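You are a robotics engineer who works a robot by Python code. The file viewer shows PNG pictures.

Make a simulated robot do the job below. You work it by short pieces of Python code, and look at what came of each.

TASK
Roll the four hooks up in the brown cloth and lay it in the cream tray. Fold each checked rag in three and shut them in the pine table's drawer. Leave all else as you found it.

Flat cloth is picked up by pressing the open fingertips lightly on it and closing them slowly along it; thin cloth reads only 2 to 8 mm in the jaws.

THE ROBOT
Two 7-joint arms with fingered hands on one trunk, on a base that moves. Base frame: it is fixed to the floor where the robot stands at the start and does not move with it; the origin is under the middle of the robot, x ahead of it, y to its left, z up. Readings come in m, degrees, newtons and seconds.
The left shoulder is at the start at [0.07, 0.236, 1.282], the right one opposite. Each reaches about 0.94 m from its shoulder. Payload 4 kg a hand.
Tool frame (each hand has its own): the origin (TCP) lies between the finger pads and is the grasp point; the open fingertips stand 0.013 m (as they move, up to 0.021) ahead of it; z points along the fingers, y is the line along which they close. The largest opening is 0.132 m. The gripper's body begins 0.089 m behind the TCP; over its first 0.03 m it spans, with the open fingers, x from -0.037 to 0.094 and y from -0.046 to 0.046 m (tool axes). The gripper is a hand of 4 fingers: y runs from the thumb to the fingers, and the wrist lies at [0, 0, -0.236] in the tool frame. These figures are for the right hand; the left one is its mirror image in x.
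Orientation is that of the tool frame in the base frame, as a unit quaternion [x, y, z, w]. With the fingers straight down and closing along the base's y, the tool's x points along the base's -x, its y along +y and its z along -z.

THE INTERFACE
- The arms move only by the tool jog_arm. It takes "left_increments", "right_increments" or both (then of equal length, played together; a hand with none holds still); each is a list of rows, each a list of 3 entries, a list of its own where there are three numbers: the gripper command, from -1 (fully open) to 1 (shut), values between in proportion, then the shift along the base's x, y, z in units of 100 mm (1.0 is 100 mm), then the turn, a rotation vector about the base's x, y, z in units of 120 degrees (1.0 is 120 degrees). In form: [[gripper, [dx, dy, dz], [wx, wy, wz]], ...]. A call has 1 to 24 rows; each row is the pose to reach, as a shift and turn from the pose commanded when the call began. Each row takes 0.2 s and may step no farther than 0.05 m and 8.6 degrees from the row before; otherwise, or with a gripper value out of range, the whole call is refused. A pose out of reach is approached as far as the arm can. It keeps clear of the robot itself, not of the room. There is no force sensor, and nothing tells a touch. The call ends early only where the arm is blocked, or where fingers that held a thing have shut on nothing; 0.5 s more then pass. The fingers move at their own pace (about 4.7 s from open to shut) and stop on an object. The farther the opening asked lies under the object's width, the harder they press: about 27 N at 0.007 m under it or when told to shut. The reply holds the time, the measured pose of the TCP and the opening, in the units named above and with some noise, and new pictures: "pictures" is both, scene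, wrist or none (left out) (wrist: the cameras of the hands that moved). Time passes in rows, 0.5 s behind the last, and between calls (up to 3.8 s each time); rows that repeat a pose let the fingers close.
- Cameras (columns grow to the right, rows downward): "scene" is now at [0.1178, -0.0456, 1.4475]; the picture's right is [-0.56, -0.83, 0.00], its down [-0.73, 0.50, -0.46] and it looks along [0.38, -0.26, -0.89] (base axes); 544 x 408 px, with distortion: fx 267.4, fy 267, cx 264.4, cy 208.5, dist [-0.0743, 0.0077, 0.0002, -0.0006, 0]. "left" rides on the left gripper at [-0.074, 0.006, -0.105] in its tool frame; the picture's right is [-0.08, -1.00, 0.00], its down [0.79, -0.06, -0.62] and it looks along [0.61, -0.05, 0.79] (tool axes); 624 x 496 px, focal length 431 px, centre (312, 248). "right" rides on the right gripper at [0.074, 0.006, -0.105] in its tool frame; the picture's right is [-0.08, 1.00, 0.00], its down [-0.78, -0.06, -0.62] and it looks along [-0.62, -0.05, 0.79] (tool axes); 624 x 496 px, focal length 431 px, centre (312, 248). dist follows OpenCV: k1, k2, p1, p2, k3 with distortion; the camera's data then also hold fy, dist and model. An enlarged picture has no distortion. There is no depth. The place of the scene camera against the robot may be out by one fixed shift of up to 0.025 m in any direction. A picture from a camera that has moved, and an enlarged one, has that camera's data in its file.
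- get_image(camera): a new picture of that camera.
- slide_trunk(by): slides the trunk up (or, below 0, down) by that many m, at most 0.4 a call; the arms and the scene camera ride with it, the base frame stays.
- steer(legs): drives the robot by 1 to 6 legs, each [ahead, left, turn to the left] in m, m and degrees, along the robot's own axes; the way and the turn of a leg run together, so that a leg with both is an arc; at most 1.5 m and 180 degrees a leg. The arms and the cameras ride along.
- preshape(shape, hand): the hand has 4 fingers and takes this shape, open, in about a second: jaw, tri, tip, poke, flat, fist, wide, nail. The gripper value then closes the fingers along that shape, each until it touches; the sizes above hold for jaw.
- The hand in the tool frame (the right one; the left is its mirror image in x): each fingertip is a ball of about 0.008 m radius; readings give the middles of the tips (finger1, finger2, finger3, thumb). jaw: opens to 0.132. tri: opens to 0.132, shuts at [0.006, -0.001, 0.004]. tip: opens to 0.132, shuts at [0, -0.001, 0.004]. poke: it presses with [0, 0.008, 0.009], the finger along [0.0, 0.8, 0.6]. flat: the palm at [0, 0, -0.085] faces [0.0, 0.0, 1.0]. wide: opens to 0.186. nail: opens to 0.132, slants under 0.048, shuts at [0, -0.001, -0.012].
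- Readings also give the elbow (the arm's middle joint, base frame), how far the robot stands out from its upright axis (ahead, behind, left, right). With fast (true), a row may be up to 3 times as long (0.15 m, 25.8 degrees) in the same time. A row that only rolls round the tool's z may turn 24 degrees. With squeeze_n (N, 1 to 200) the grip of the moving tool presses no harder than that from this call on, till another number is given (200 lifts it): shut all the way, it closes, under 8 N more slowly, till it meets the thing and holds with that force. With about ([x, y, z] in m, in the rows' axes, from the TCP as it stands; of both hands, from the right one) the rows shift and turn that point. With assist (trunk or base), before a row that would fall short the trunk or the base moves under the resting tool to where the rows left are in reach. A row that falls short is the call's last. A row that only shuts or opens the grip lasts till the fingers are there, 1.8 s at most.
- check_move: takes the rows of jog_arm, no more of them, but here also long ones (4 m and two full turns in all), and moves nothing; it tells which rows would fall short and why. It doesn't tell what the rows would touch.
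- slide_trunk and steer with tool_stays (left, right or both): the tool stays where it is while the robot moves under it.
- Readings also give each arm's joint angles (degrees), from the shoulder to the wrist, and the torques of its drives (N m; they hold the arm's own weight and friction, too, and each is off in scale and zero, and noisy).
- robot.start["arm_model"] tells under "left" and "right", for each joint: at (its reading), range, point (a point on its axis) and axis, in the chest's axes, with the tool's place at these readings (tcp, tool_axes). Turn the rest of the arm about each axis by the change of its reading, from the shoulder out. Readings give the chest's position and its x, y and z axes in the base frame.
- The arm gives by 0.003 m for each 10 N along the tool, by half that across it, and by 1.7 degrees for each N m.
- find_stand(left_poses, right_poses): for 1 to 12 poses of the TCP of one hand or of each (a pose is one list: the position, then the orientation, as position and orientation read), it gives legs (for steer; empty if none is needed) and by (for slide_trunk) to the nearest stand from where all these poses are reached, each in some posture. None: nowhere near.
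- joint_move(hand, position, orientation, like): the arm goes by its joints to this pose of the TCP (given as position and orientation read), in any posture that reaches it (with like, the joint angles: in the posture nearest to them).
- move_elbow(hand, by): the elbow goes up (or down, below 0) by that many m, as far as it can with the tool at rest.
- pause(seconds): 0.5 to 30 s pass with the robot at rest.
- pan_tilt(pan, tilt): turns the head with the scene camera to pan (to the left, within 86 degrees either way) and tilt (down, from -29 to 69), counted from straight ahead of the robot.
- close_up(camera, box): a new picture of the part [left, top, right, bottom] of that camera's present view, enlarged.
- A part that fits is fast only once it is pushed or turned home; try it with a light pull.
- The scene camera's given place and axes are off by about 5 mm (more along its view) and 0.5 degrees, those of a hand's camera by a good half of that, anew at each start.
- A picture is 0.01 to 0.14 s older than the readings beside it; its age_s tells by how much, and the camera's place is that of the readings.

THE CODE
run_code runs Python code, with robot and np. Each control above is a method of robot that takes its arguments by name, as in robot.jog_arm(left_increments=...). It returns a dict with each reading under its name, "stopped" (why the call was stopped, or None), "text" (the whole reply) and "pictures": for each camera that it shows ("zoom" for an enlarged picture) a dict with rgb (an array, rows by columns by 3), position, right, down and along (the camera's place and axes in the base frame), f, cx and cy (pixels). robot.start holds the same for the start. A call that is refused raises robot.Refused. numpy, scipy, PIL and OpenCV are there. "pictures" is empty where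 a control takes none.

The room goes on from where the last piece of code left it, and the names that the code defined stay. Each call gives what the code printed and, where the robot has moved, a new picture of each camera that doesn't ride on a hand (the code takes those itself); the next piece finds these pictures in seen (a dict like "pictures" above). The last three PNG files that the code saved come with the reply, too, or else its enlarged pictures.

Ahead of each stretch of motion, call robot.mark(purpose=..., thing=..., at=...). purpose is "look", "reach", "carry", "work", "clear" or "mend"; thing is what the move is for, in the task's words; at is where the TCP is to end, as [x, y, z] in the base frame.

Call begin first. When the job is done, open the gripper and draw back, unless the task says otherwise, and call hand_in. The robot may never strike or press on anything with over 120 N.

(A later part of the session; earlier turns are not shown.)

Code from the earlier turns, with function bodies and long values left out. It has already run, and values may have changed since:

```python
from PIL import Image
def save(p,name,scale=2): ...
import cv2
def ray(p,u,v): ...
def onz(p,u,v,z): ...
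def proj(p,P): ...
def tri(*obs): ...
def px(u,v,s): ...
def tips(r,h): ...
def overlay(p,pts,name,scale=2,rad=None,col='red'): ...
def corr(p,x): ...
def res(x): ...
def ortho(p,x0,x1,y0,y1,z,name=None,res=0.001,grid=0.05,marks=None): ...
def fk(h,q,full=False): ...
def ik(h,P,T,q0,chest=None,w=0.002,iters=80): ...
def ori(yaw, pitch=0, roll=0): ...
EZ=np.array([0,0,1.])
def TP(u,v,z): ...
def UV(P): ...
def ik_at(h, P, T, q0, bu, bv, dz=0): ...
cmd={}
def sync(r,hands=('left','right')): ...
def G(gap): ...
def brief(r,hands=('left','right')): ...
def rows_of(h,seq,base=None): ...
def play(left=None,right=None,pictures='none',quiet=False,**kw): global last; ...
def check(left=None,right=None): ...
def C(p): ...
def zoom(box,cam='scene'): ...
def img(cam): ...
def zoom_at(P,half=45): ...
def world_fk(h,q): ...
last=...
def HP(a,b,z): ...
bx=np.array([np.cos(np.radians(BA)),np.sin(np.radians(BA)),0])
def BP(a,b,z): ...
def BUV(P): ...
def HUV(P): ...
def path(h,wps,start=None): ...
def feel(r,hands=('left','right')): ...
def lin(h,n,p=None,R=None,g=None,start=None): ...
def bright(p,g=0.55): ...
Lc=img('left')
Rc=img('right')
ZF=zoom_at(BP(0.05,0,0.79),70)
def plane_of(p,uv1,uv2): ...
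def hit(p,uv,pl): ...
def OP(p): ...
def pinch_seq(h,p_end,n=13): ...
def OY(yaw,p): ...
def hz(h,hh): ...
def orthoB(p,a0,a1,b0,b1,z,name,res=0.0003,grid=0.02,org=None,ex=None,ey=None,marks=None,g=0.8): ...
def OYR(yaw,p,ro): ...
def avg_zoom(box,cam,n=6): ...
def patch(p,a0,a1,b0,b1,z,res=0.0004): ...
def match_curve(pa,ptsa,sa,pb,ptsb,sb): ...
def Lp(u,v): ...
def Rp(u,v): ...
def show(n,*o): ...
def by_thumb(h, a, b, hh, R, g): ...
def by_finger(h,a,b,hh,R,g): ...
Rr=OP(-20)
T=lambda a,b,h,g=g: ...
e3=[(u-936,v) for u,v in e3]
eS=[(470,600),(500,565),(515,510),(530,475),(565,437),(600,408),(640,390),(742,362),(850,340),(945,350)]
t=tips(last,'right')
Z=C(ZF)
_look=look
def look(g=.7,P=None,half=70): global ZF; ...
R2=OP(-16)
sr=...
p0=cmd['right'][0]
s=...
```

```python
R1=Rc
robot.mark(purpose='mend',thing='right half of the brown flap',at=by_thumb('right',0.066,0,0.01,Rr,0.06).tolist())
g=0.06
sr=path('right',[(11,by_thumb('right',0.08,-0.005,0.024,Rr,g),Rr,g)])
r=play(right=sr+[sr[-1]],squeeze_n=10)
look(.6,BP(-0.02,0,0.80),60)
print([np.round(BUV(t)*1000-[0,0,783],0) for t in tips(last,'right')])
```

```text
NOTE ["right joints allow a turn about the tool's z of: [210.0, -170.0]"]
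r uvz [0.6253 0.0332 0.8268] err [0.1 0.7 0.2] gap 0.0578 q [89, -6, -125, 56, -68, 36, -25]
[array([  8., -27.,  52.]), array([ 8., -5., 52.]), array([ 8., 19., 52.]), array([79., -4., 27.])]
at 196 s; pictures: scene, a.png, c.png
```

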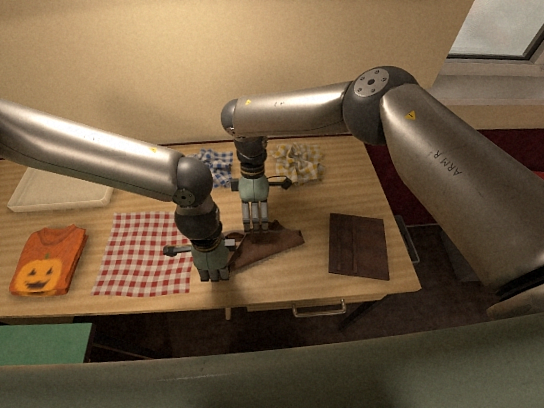

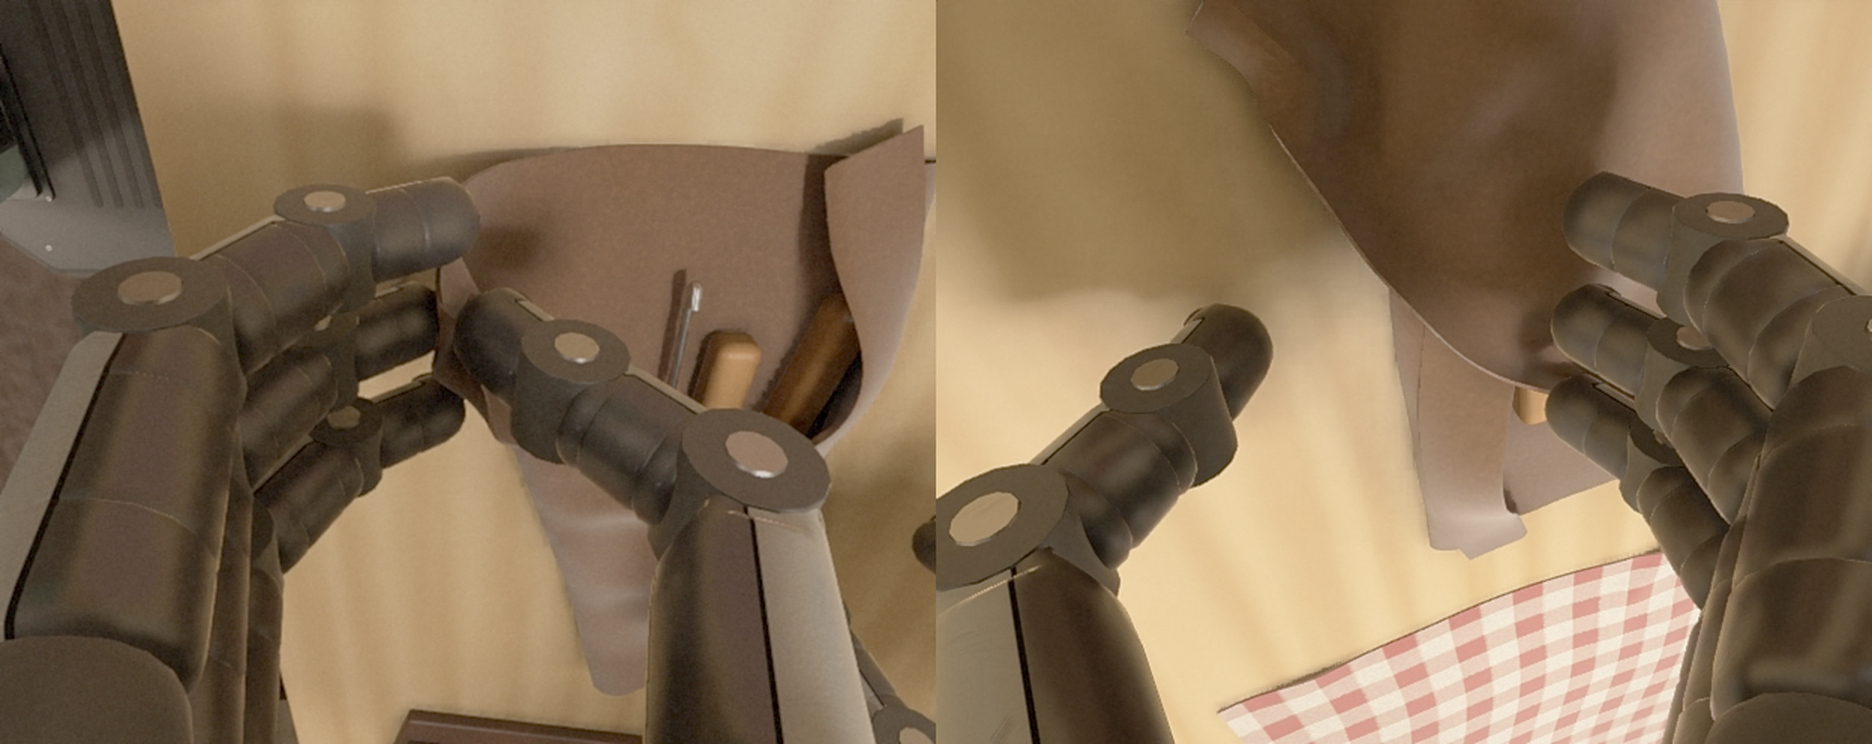

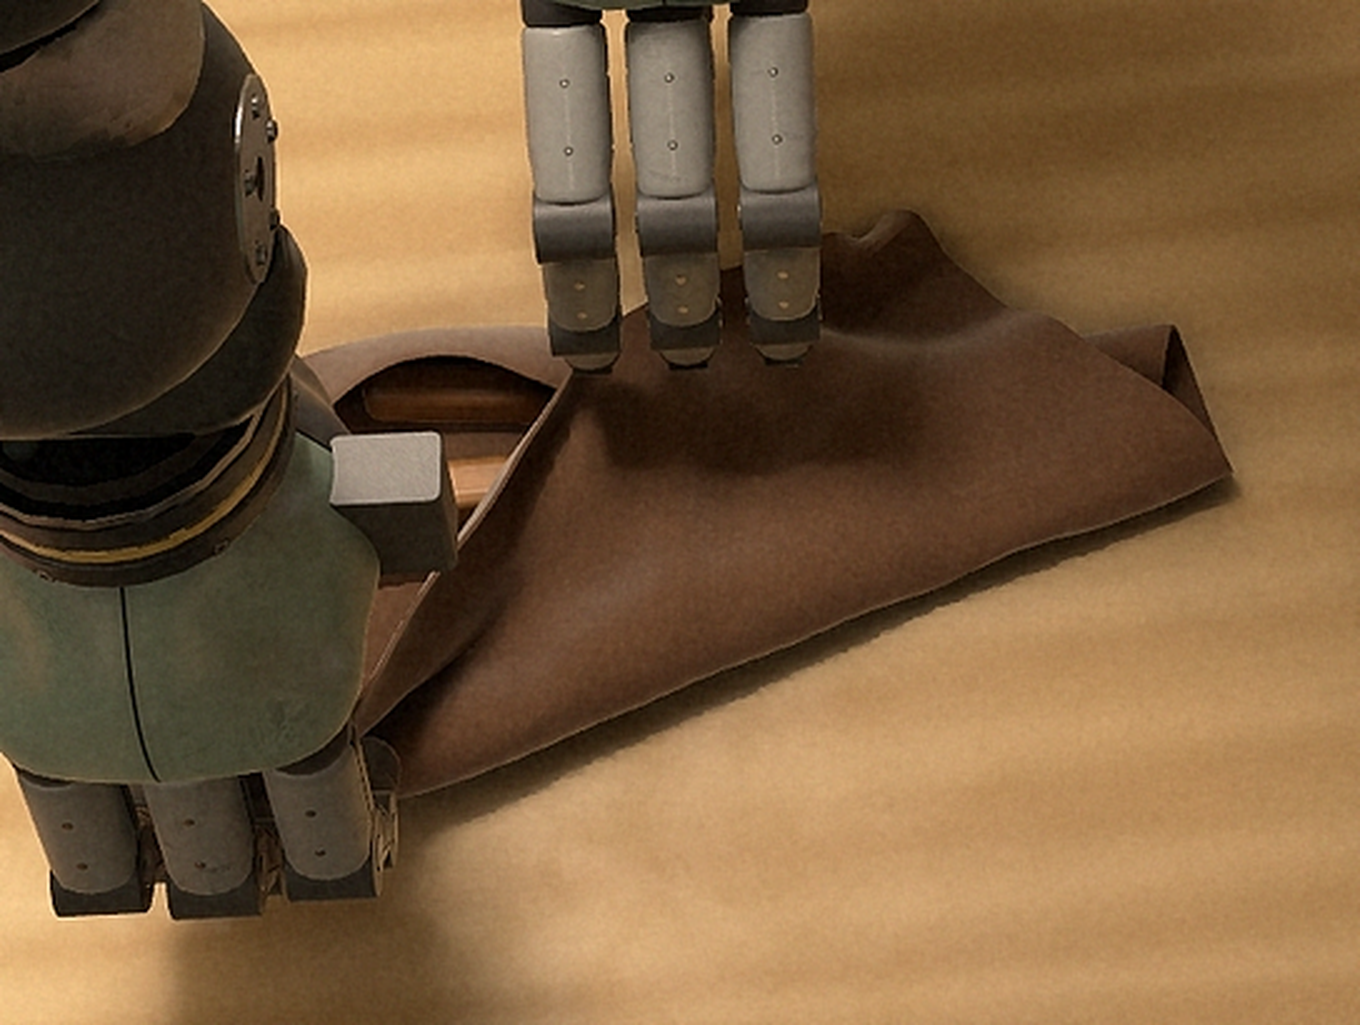

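```python
e2=[(1186,35),(1225,60),(1248,85),(1270,125),(1310,182),(1345,228),(1375,272),(1410,308),(1450,345),(1490,372),(1545,390)]
e2=[(u-936,v) for u,v in e2]
eS=[(470,520),(510,465),(550,405),(580,350),(620,312),(690,280),(730,268),(760,258),(825,232),(860,236),(885,212),(912,210)]
for o in match_curve(Rc,e2,1.5,ZF,eS,2.5):
    if o: print('S',np.round(BUV(o[0])*1000-[0,0,783],0),o[1])
e1=[(1157,193),(1192,218),(1200,250),(1235,295),(1260,340),(1300,380),(1372,450),(1430,478),(1490,497)];e1=[(u-936,v) for u,v in e1]
for o in match_curve(Rc,e2,1.5,R1,e1,1.5):
    if o: print('R',np.round(BUV(o[0])*1000-[0,0,783],0),o[1])
orthoB(Rc,-0.06,0.12,-0.14,0.14,0.795,'a.png')
```

```text
S [ 69. -57.   5.] 0.0
S [ 64. -53.  10.] 0.0
S [ 60. -47.   8.] 0.0
S [ 58. -41.  14.] 0.0001
S [ 53. -29.  17.] 0.0
S [ 48. -19.  19.] 0.0
S [43. -8. 22.] 0.0
S [37.  0. 27.] 0.0
S [14. 41. -8.] 0.0
S [16. 28. 24.] 0.0
S [ 5. 29. 35.] 0.0
R [ 69. -56.  -1.] 0.0001
R [ 63. -51.   1.] 0.0001
R [ 60. -46.   3.] 0.0001
R [ 58. -40.   9.] 0.0001
R [ 52. -27.  11.] 0.0001
R [ 47. -18.  17.] 0.0
R [42. -6. 19.] 0.0
R [35.  4. 20.] 0.0
R [26. 16. 24.] 0.0
R [19. 22. 31.] 0.0003
R [ 9. 23. 41.] 0.0
at 196 s; pictures: a.png
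```

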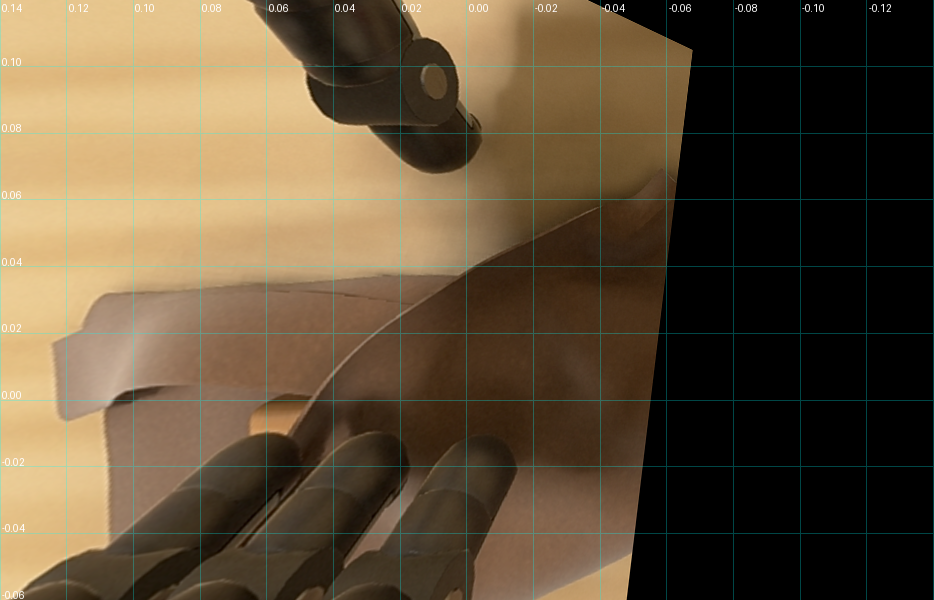

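```python
T=lambda a,b,h,g=0.06,R=Rr:by_thumb('right',a,b,h,R,g)
sr=path('right',[(3,T(0.060,-0.003,0.0095),Rr,g),(2,T(0.046,-0.008,0.0095),Rr,g),(3,T(0.045,-0.032,0.011),Rr,g),(3,T(0.040,-0.048,0.020),Rr,g),(3,T(0.018,-0.054,0.026),Rr,g),(4,T(-0.02,-0.058,0.025),Rr,g)])
r=play(right=sr+[sr[-1]],squeeze_n=10)
look(.6,BP(-0.02,0,0.80),60)
print([np.round(BUV(t)*1000-[0,0,783],0) for t in tips(last,'right')])
```

```text
NOTE ["right joints allow a turn about the tool's z of: [190.0, -180.0]"]
r uvz [ 0.5237 -0.0175  0.8278] err [-0.1  0.3  0.2] gap 0.0595 q [90, 13, -116, 92, -67, 18, -10]
[array([-93., -81.,  52.]), array([-93., -58.,  53.]), array([-93., -35.,  53.]), array([-19., -57.,  28.])]
at 200 s; pictures: scene, a.png, c.png
```

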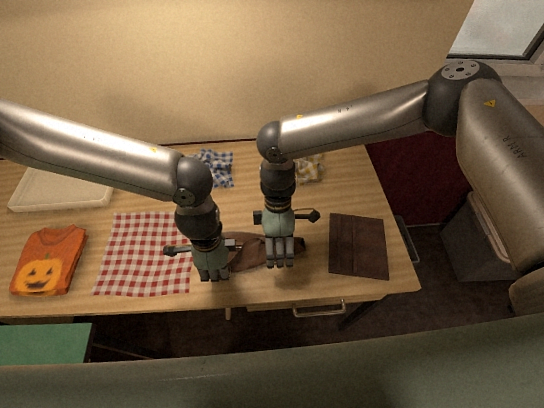

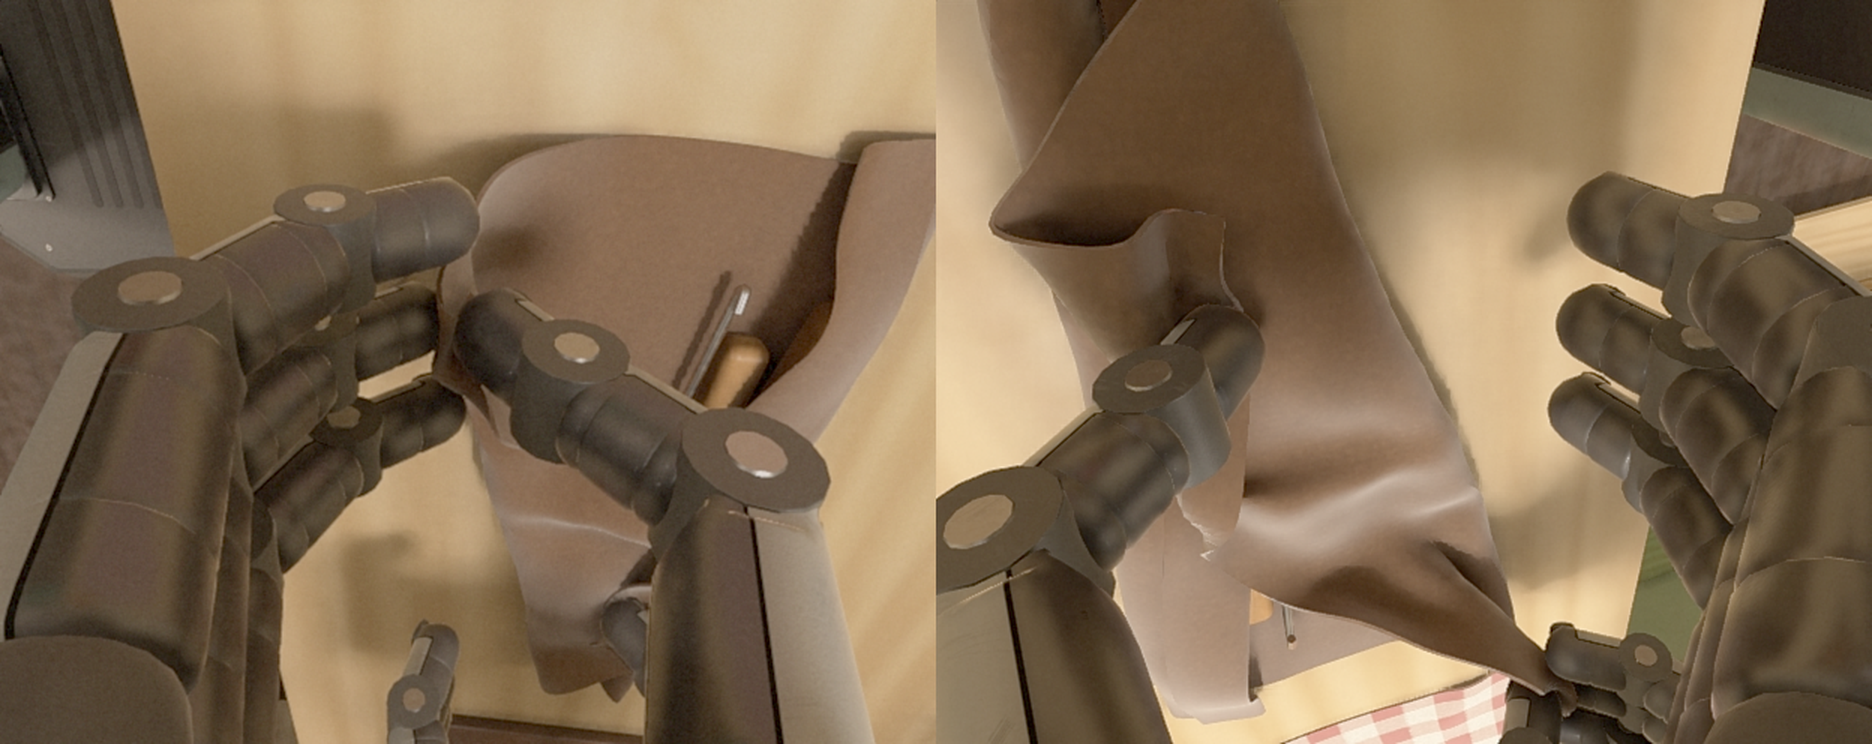

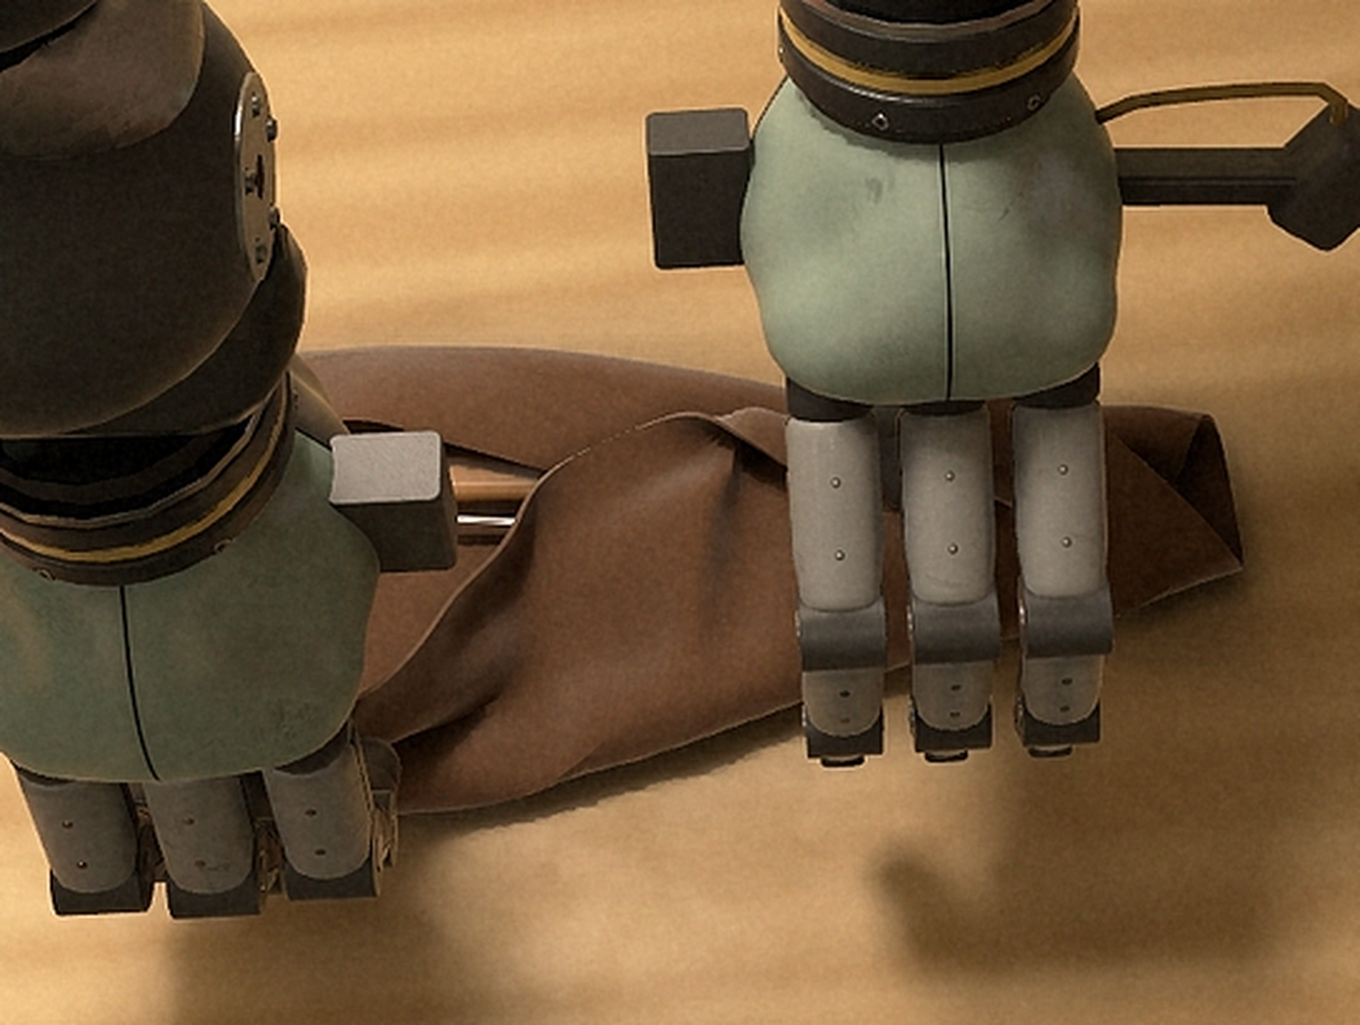

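```python
R1=Rc
sr=path('right',[(2,cmd['right'][0]+EZ*0.018,Rr,g),(5,BP(-0.02,-0.062,hz('right',0.07)),OP(-5),g)])
r=play(right=sr+[sr[-1]],squeeze_n=10)
look(.6,BP(-0.02,0,0.80),60)
orthoB(Rc,-0.10,0.08,-0.14,0.14,0.80,'b.png')
```

```text
NOTE ["right joints allow a turn about the tool's z of: [180.0, -180.0]"]
r uvz [ 0.5586 -0.0225  0.8598] err [-0.4  0.2  0.3] gap 0.0595 q [96, 16, -116, 102, -65, 5, -3]
at 202 s; pictures: scene, a.png, c.png, b.png
```

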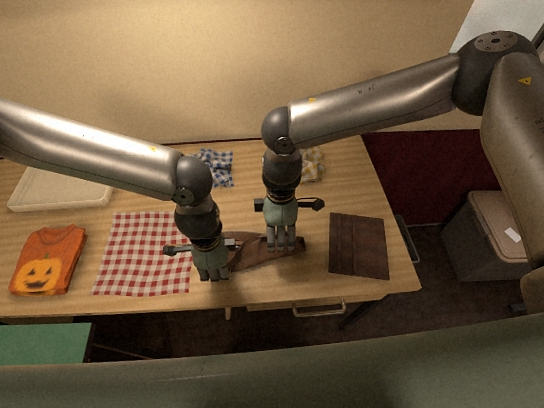

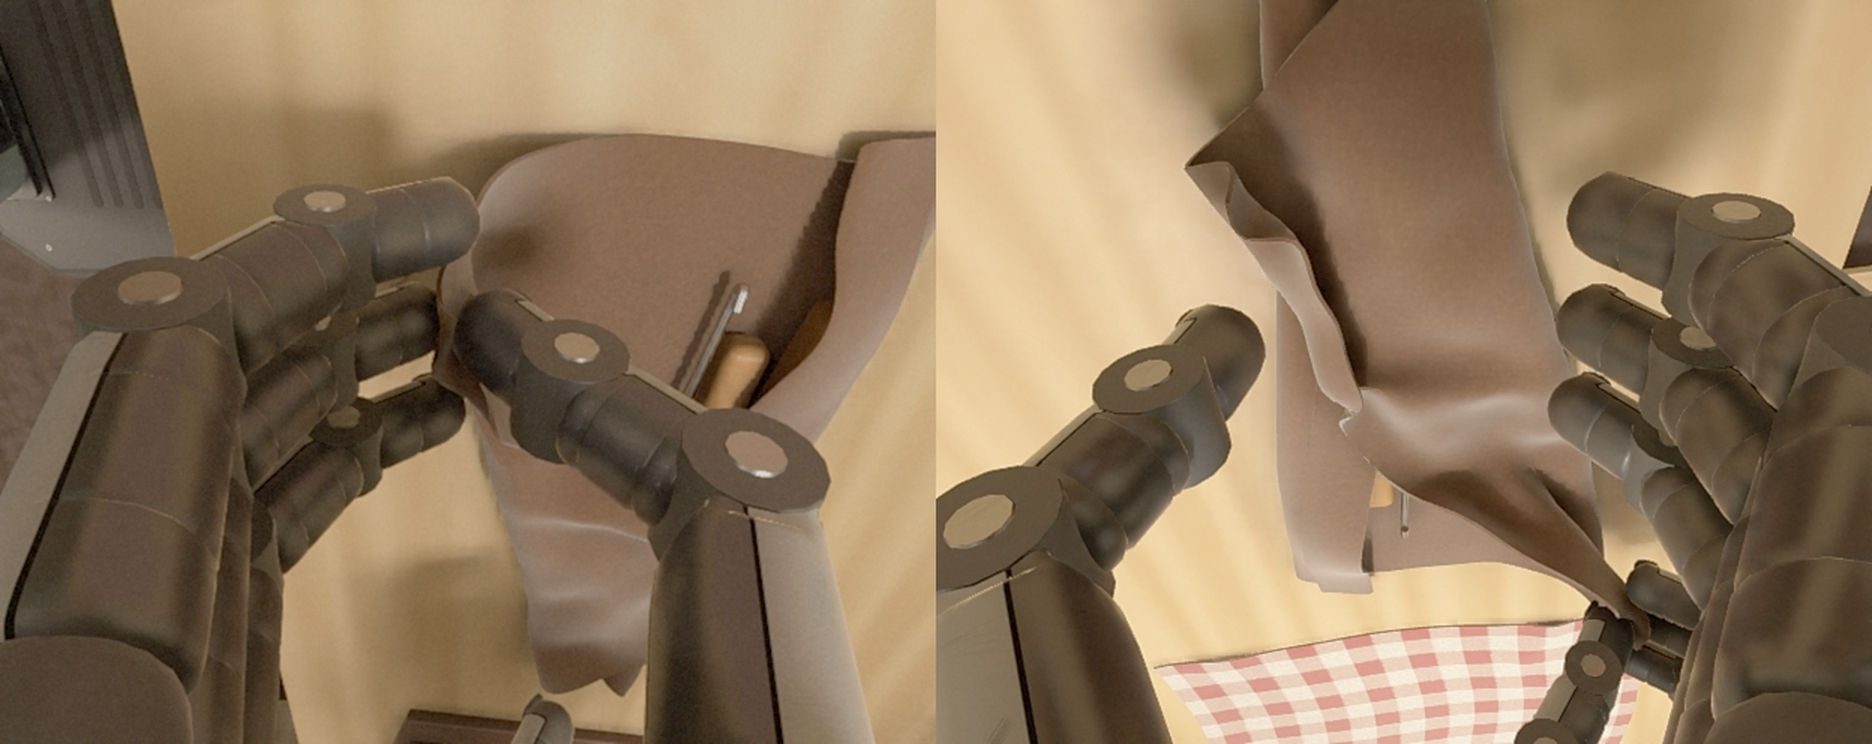

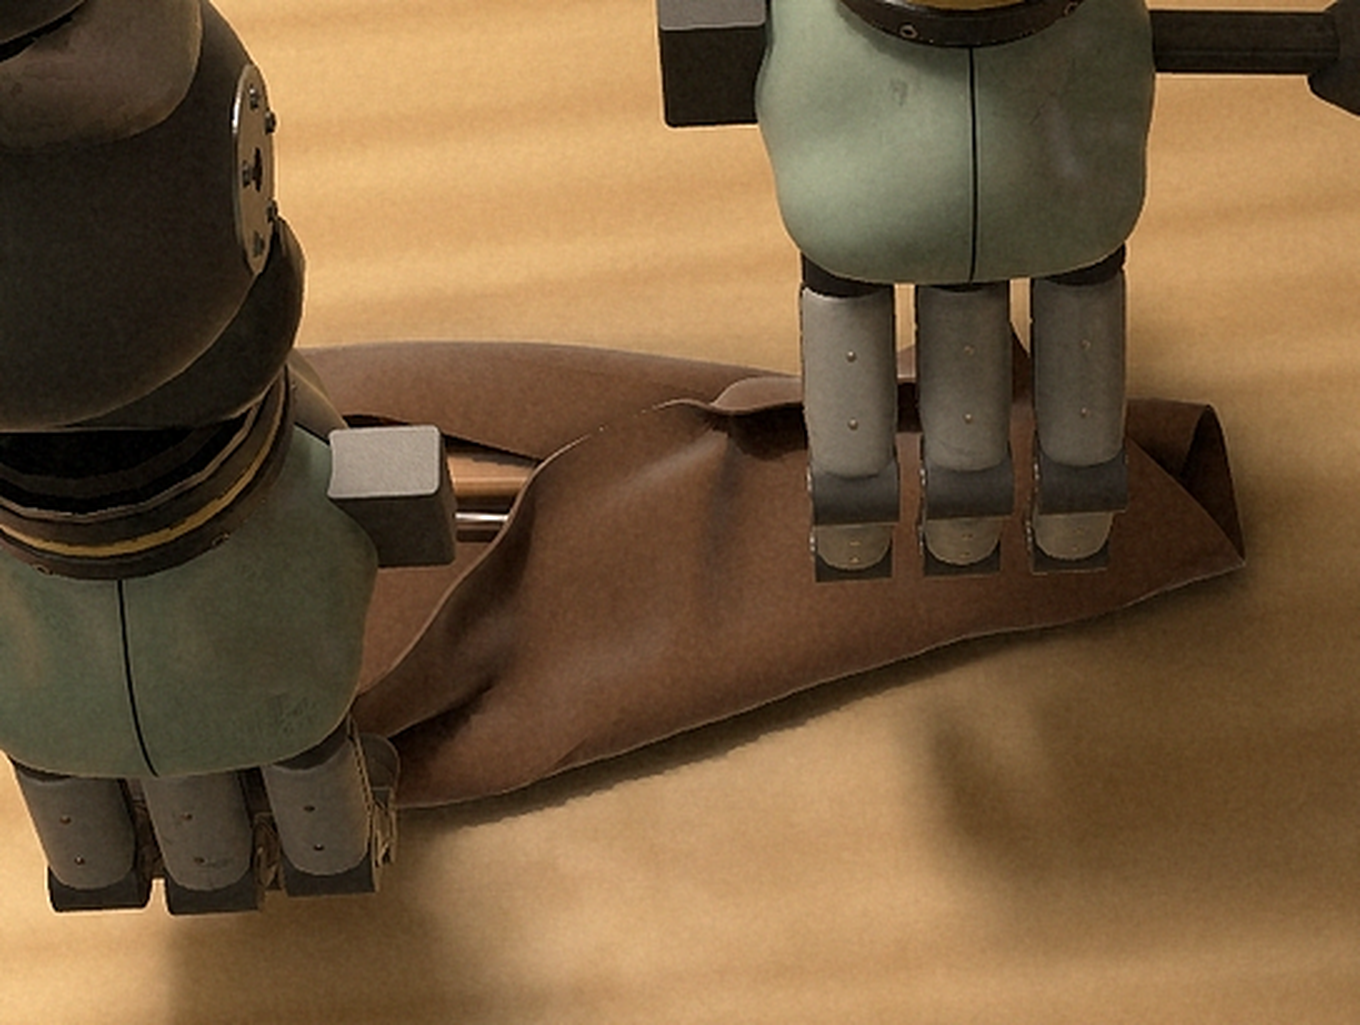

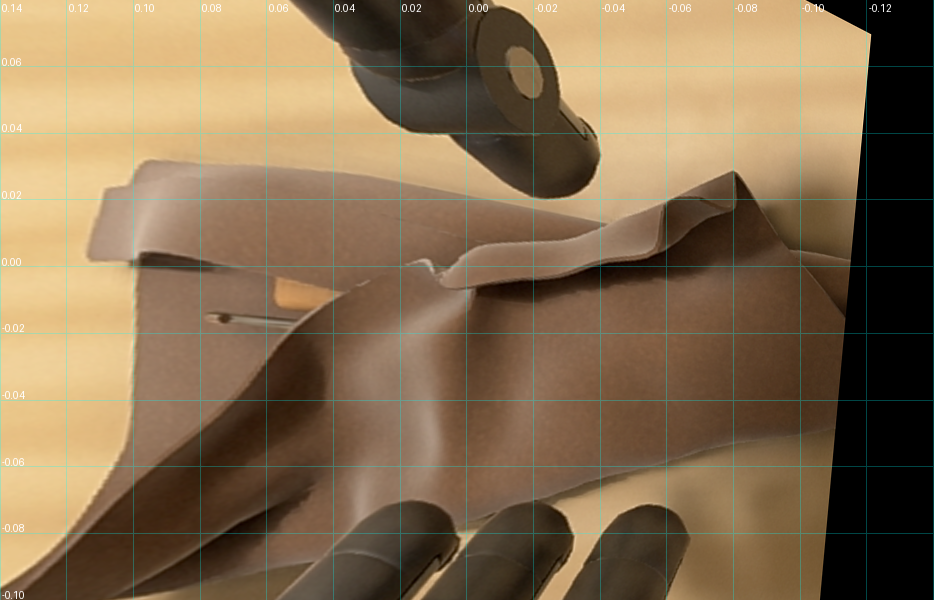

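```python
im=np.concatenate([cv2.resize(bright(Rc,.55)['rgb'][70:320,130:350],None,fx=4,fy=4,interpolation=cv2.INTER_CUBIC)],1)
Image.fromarray(im).save('b.png')
Z2=C(zoom_at(BP(0.0,-0.04,0.81),30));save(bright(Z2,.7),'c.png',2.5)
```

```text
at 202 s; pictures: b.png, c.png
```

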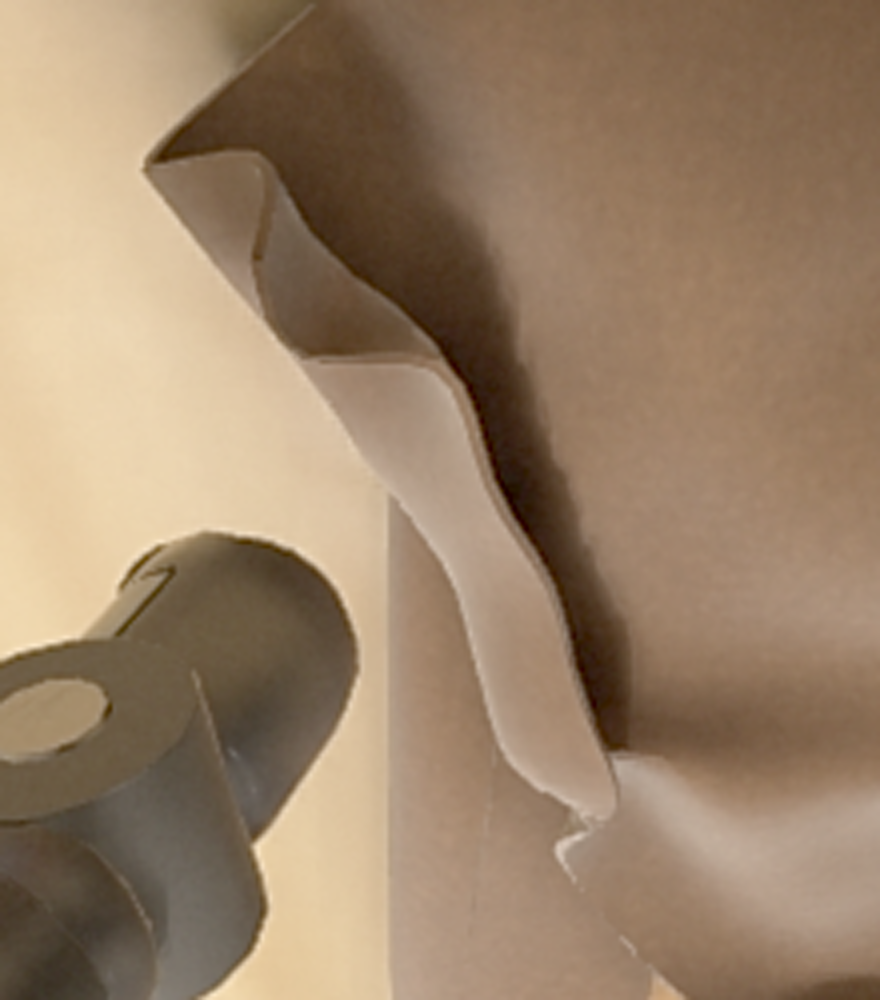

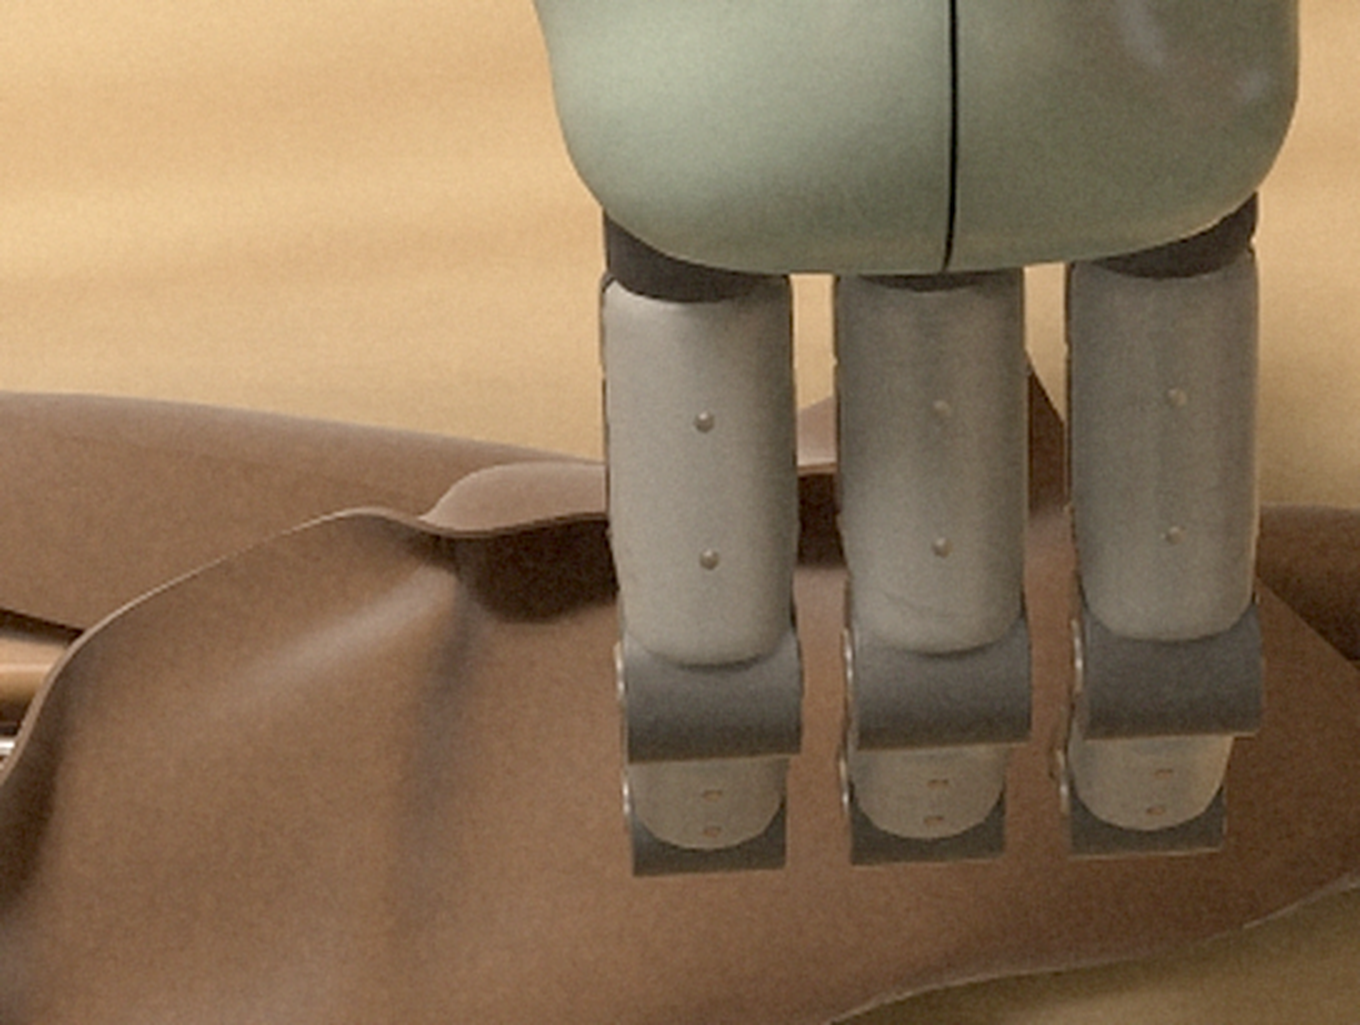

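```python
def RB(u,v): a,b=px(u,v,4);return (a+130,b+70)
top=[RB(*p) for p in [(615,805),(610,765),(585,700),(565,620),(540,560),(500,490),(470,400),(440,358),(380,290),(310,240),(262,155)]]
for o in match_curve(Z2,[(425,522),(470,535),(530,525),(600,515),(815,469)],2.5,Rc,top,1):
    if o: print('top',np.round(BUV(o[0])*1000-[0,0,783],0),o[1])
root=[RB(*p) for p in [(600,818),(520,778),(495,740),(465,620),(440,555),(370,465),(300,355),(230,270),(147,168)]]
for o in match_curve(Z2,[(480,470),(540,461),(600,463),(815,405)],2.5,Rc,root,1):
    if o: print('root',np.round(BUV(o[0])*1000-[0,0,783],0),o[1])
for o in match_curve(Z2,[(1030,358),(1060,425)],2.5,Rc,[RB(147,165),RB(315,3)],1):
    if o: print('side',np.round(BUV(o[0])*1000-[0,0,783],0),o[1])
t=tips(last,'right');print(proj(Z2,t)*2.5)
```

```text
top [-6. -9. 36.] 0.0018
top [ -8. -14.  39.] 0.0
top [ -8. -21.  42.] 0.0
top [ -6. -29.  40.] 0.0
top [ -1. -55.  40.] 0.0
root [  2. -15.  36.] 0.0003
root [ -3. -22.  48.] 0.0
root [  5. -30.  32.] 0.0
root [ 13. -56.  30.] 0.0
side [ 23. -84.  20.] 0.0001
side [ 17. -88.  14.] 0.0
[[1129.834   765.3492]
 [ 920.424   774.6992]
 [ 710.2545  781.8289]
 [ 863.0631  188.1439]]
at 202 s; pictures: none, as the robot has not moved
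```

```python
robot.mark(purpose='mend',thing='standing edge of the brown flap',at=BP(0.009,-0.064,hz('right',0.02)).tolist())
Rq=OP(-10)
sr=path('right',[(4,BP(0.008,-0.064,hz('right',0.052)),Rq,0.042),(4,BP(0.008,-0.064,hz('right',0.023)),Rq,0.042)])
sr+=lin('right',11,BP(0.009,-0.064,hz('right',0.0185)),OP(-5),0.0,start=sr[-1]);sr+=[sr[-1]]*2
r=play(right=sr,squeeze_n=10)
feel(r,['right'])
look(.6)
```

```text
NOTE ["right joints allow a turn about the tool's z of: [190.0, -170.0]"]
r uvz [ 0.5878 -0.0254  0.8078] err [-0.1  0.2 -0.2] gap 0.0077 q [90, 13, -119, 91, -62, 4, -10]
r tq [23.28, 0.01, 8.11, -0.8, -0.09, 0.13, 0.0] tips [[9.0, 4.4], [11.3, 5.8], [8.7, 3.2], [-7.1, 1.1]]
at 207 s; pictures: scene, a.png
```

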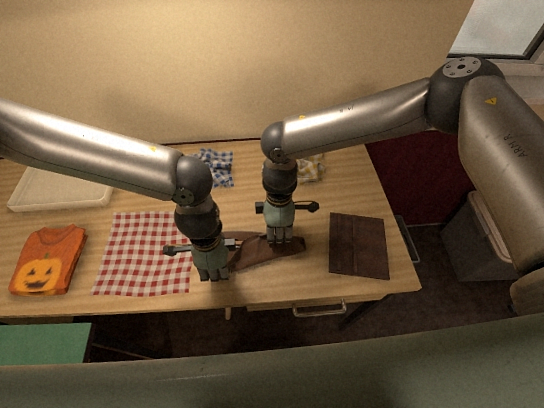

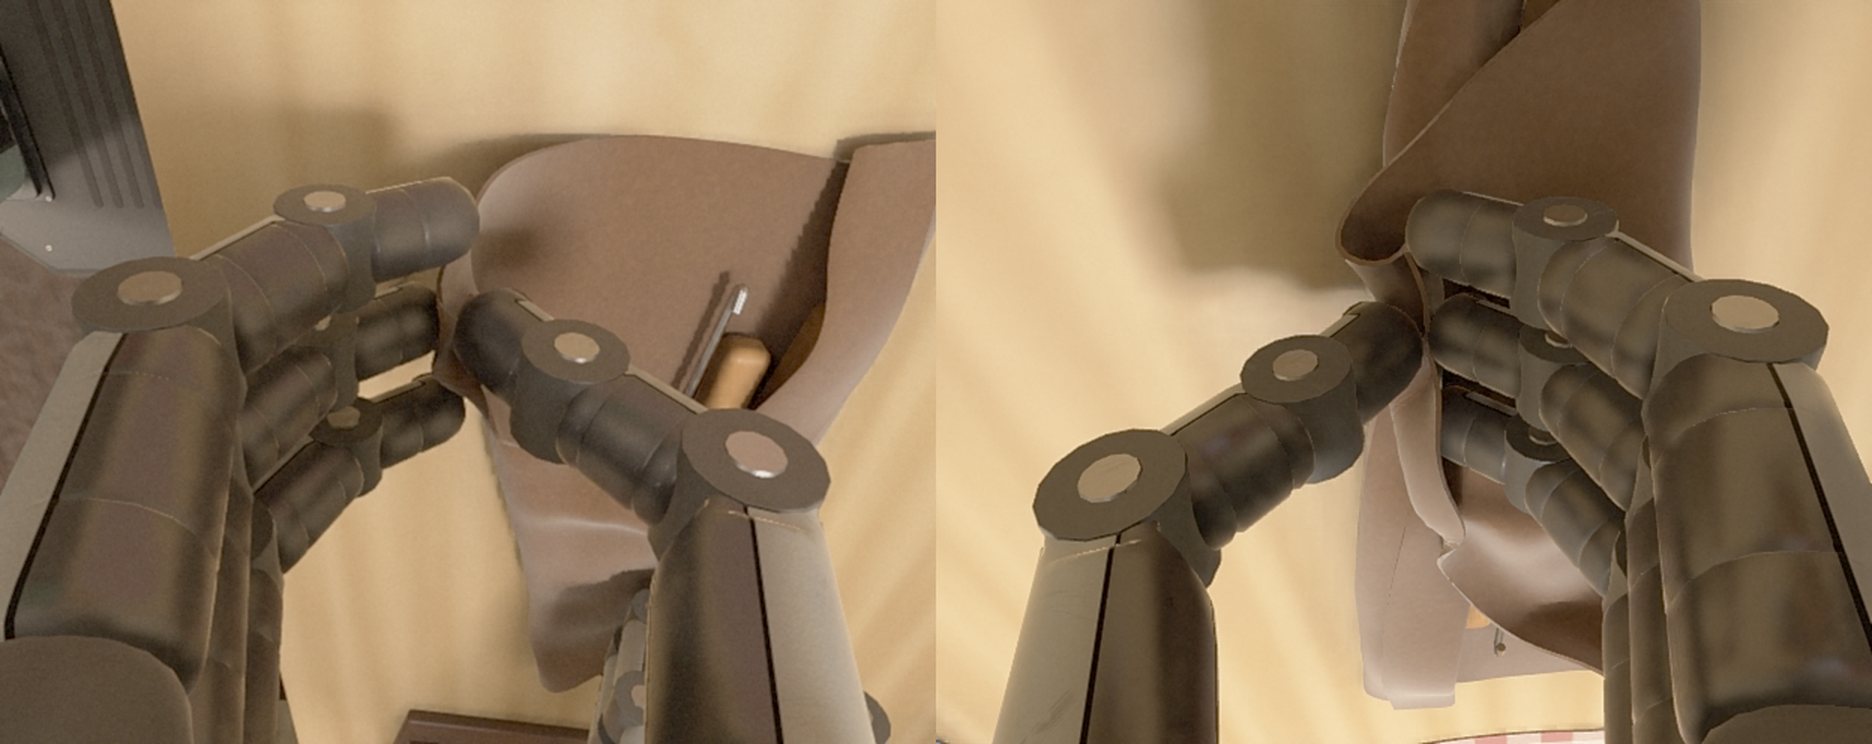

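```python
robot.mark(purpose='mend',thing='outer flap of the brown cloth',at=BP(-0.115,-0.085,hz('right',0.04)).tolist())
sr=path('right',[(3,BP(-0.003,-0.066,hz('right',0.042)),OP(-3),0),(4,BP(-0.045,-0.074,hz('right',0.068)),OP(3),0),(5,BP(-0.105,-0.085,hz('right',0.05)),OP(10),0)])
sl=path('left',[(7,None,None,0),(5,BP(-0.10,0.097,hz('left',0.045)),OP(8),0)])
r=play(left=sl,right=sr,squeeze_n=10)
look(.6,BP(-0.03,0,0.80),60)
```

```text
NOTE ["left joints allow a turn about the tool's z of: [180.0, -170.0]", "right joints allow a turn about the tool's z of: [150.0, -200.0]"]
l uvz [0.4842 0.1384 0.8301] err [ 0.7 -0.1  0.1] gap 0.0067 q [94, 22, -124, 126, -62, -23, 8]
r uvz [ 0.4743 -0.043   0.8394] err [ 0.9  0.2 -0.1] gap 0.0 q [94, 16, -121, 127, -66, -24, 20]
at 210 s; pictures: scene, a.png, c.png
```

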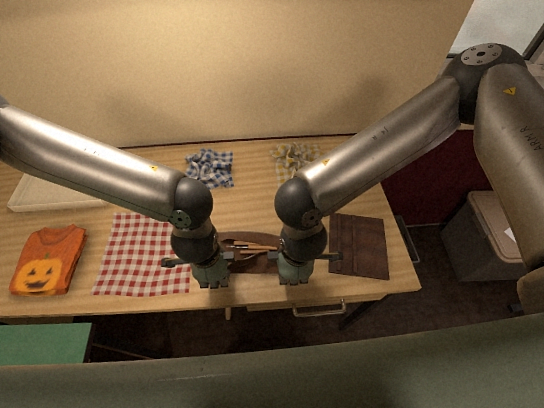

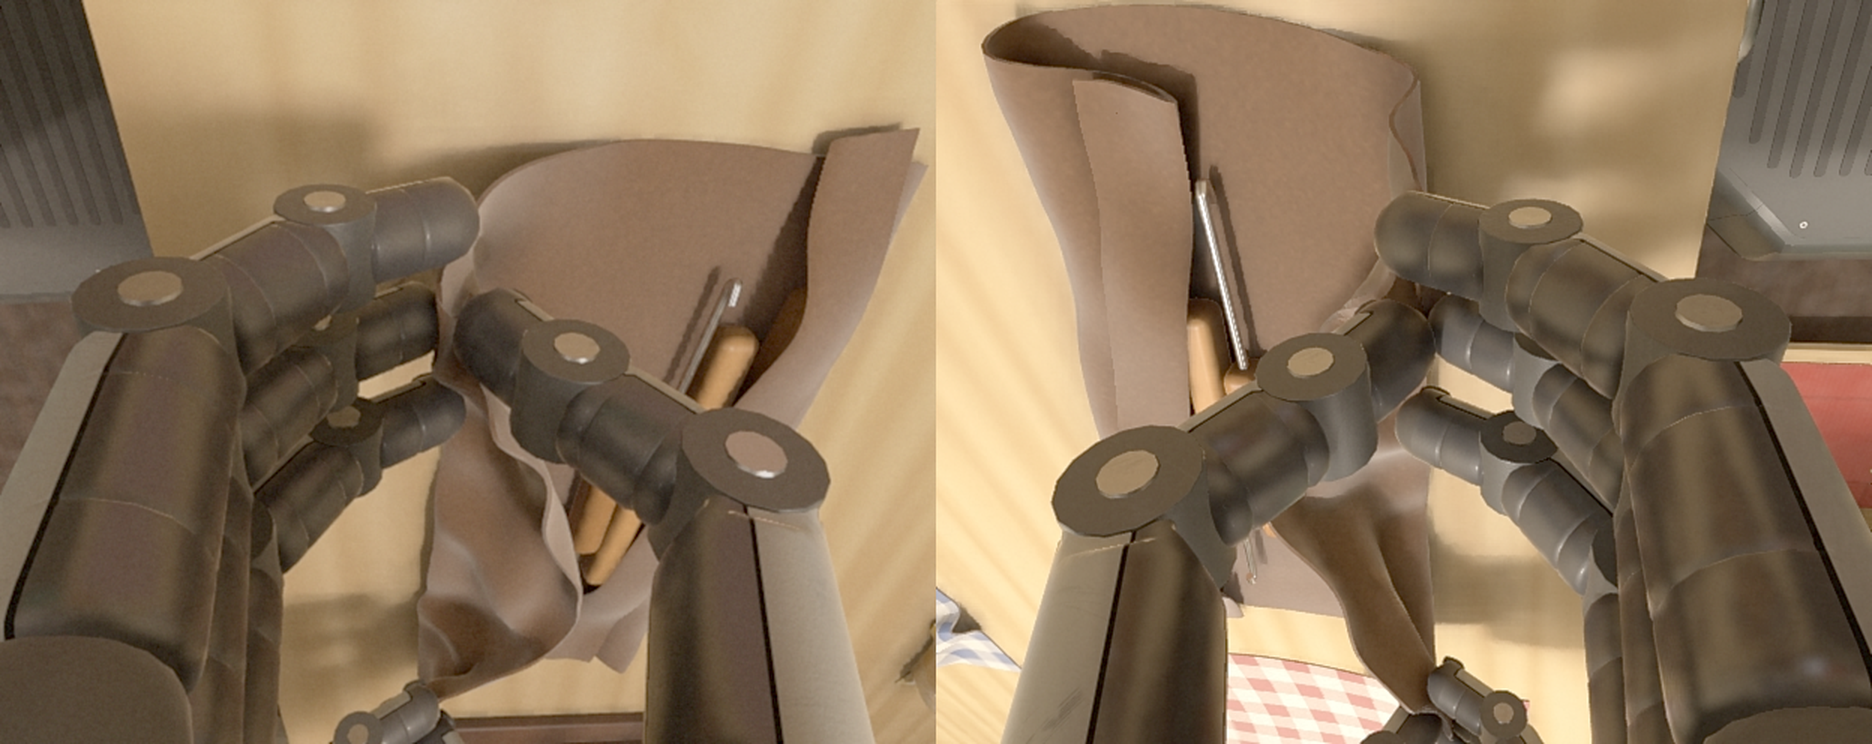

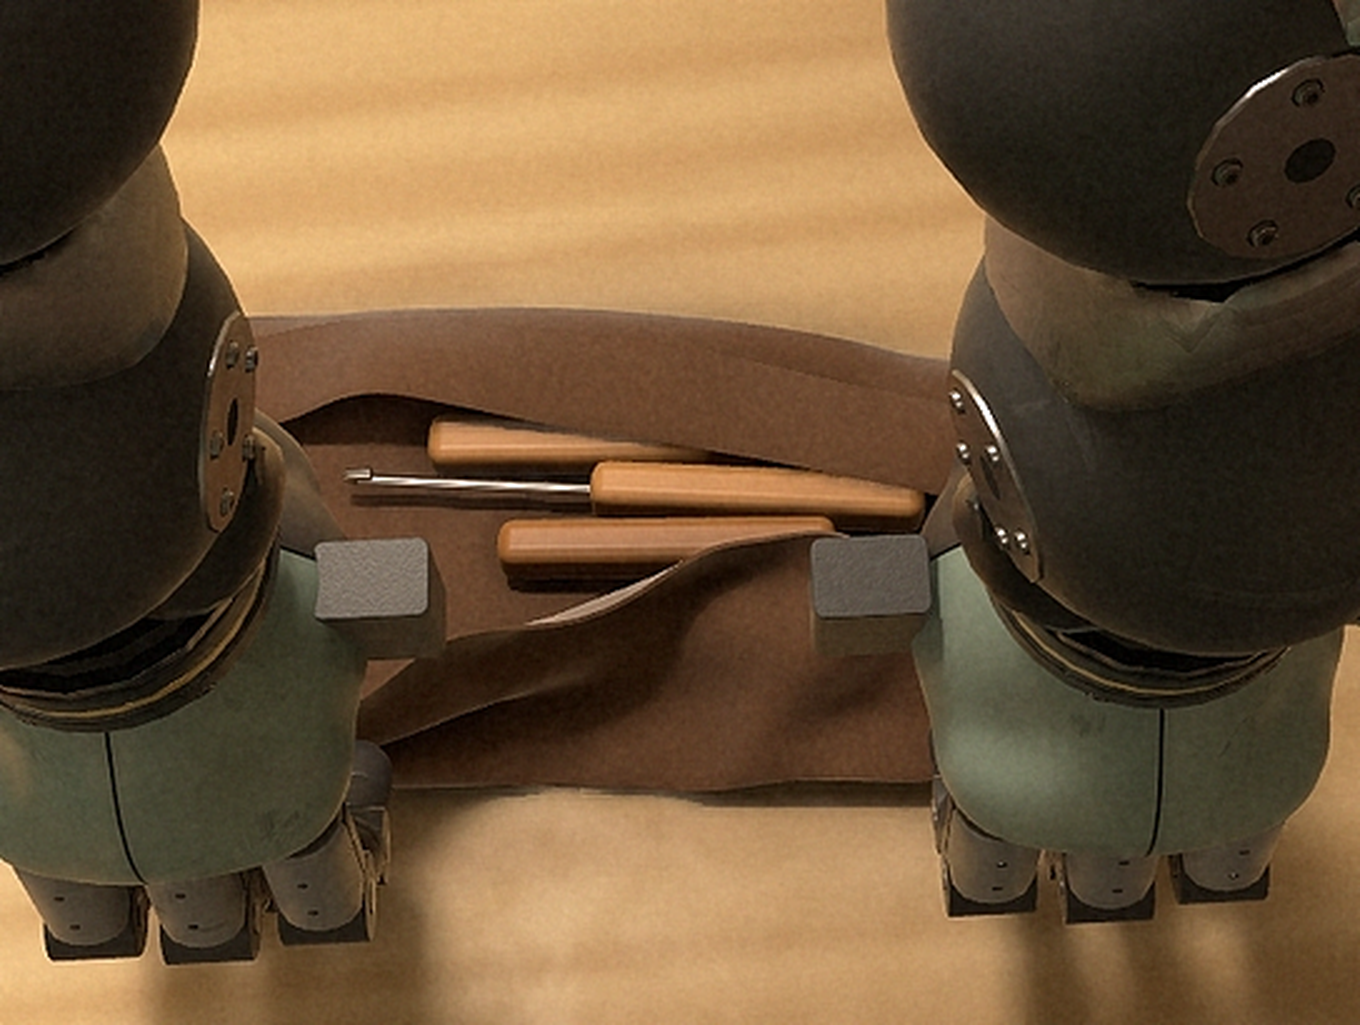

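```python
Zs=ZF
show('D butt',(Zs,*px(500,540,2.5)),(Lc,*px(500,540,1.5))) if False else None
show('B butt',(Zs,*px(432,435,2.5)),(Lc,*px(738,333,1.5)))
show('C tip',(Zs,*px(347,472,2.5)),(Lc,*px(738,281,1.5)),(Rc,*px(1251-936,582,1.5)))
show('C butt',(Zs,*px(920,503,2.5)),(Rc,*px(1203-936,303,1.5)))
show('D front',(Zs,*px(832,530,2.5)),(Rc,*px(1241-936,372,1.5)))
show('R hem fold',(Rc,*px(1177-936,101,1.5)),(Lc,*px(592,660,1.5)))
show('R far fold',(Rc,*px(984-936,48,1.5)),(Lc,*px(620,670,1.5)))
show('L hem corner',(Lc,*px(919,129,1.5)),(Rc,*px(1226-936,615,1.5)))
orthoB(Zs,-0.12,0.06,-0.14,0.14,0.80,'c.png')
orthoB(Rc,-0.12,0.06,-0.14,0.14,0.797,'a.png')
orthoB(Lc,-0.12,0.06,-0.14,0.14,0.797,'b.png')
```

```text
B butt [ 0. 63. -2.] [0.0025, 0.0025]
C tip [-13.  85.   7.] [0.0024, 0.0028, 0.0015]
C butt [-27. -57.   3.] [0.002, 0.002]
D front [-36. -35.   9.] [0.0022, 0.0022]
R hem fold [ -28. -115.    3.] [0.011, 0.011]
R far fold [   2. -132.    8.] [0.0016, 0.0016]
L hem corner [ 16. 129.   4.] [0.0031, 0.0031]
at 210 s; pictures: c.png, a.png, b.png
```

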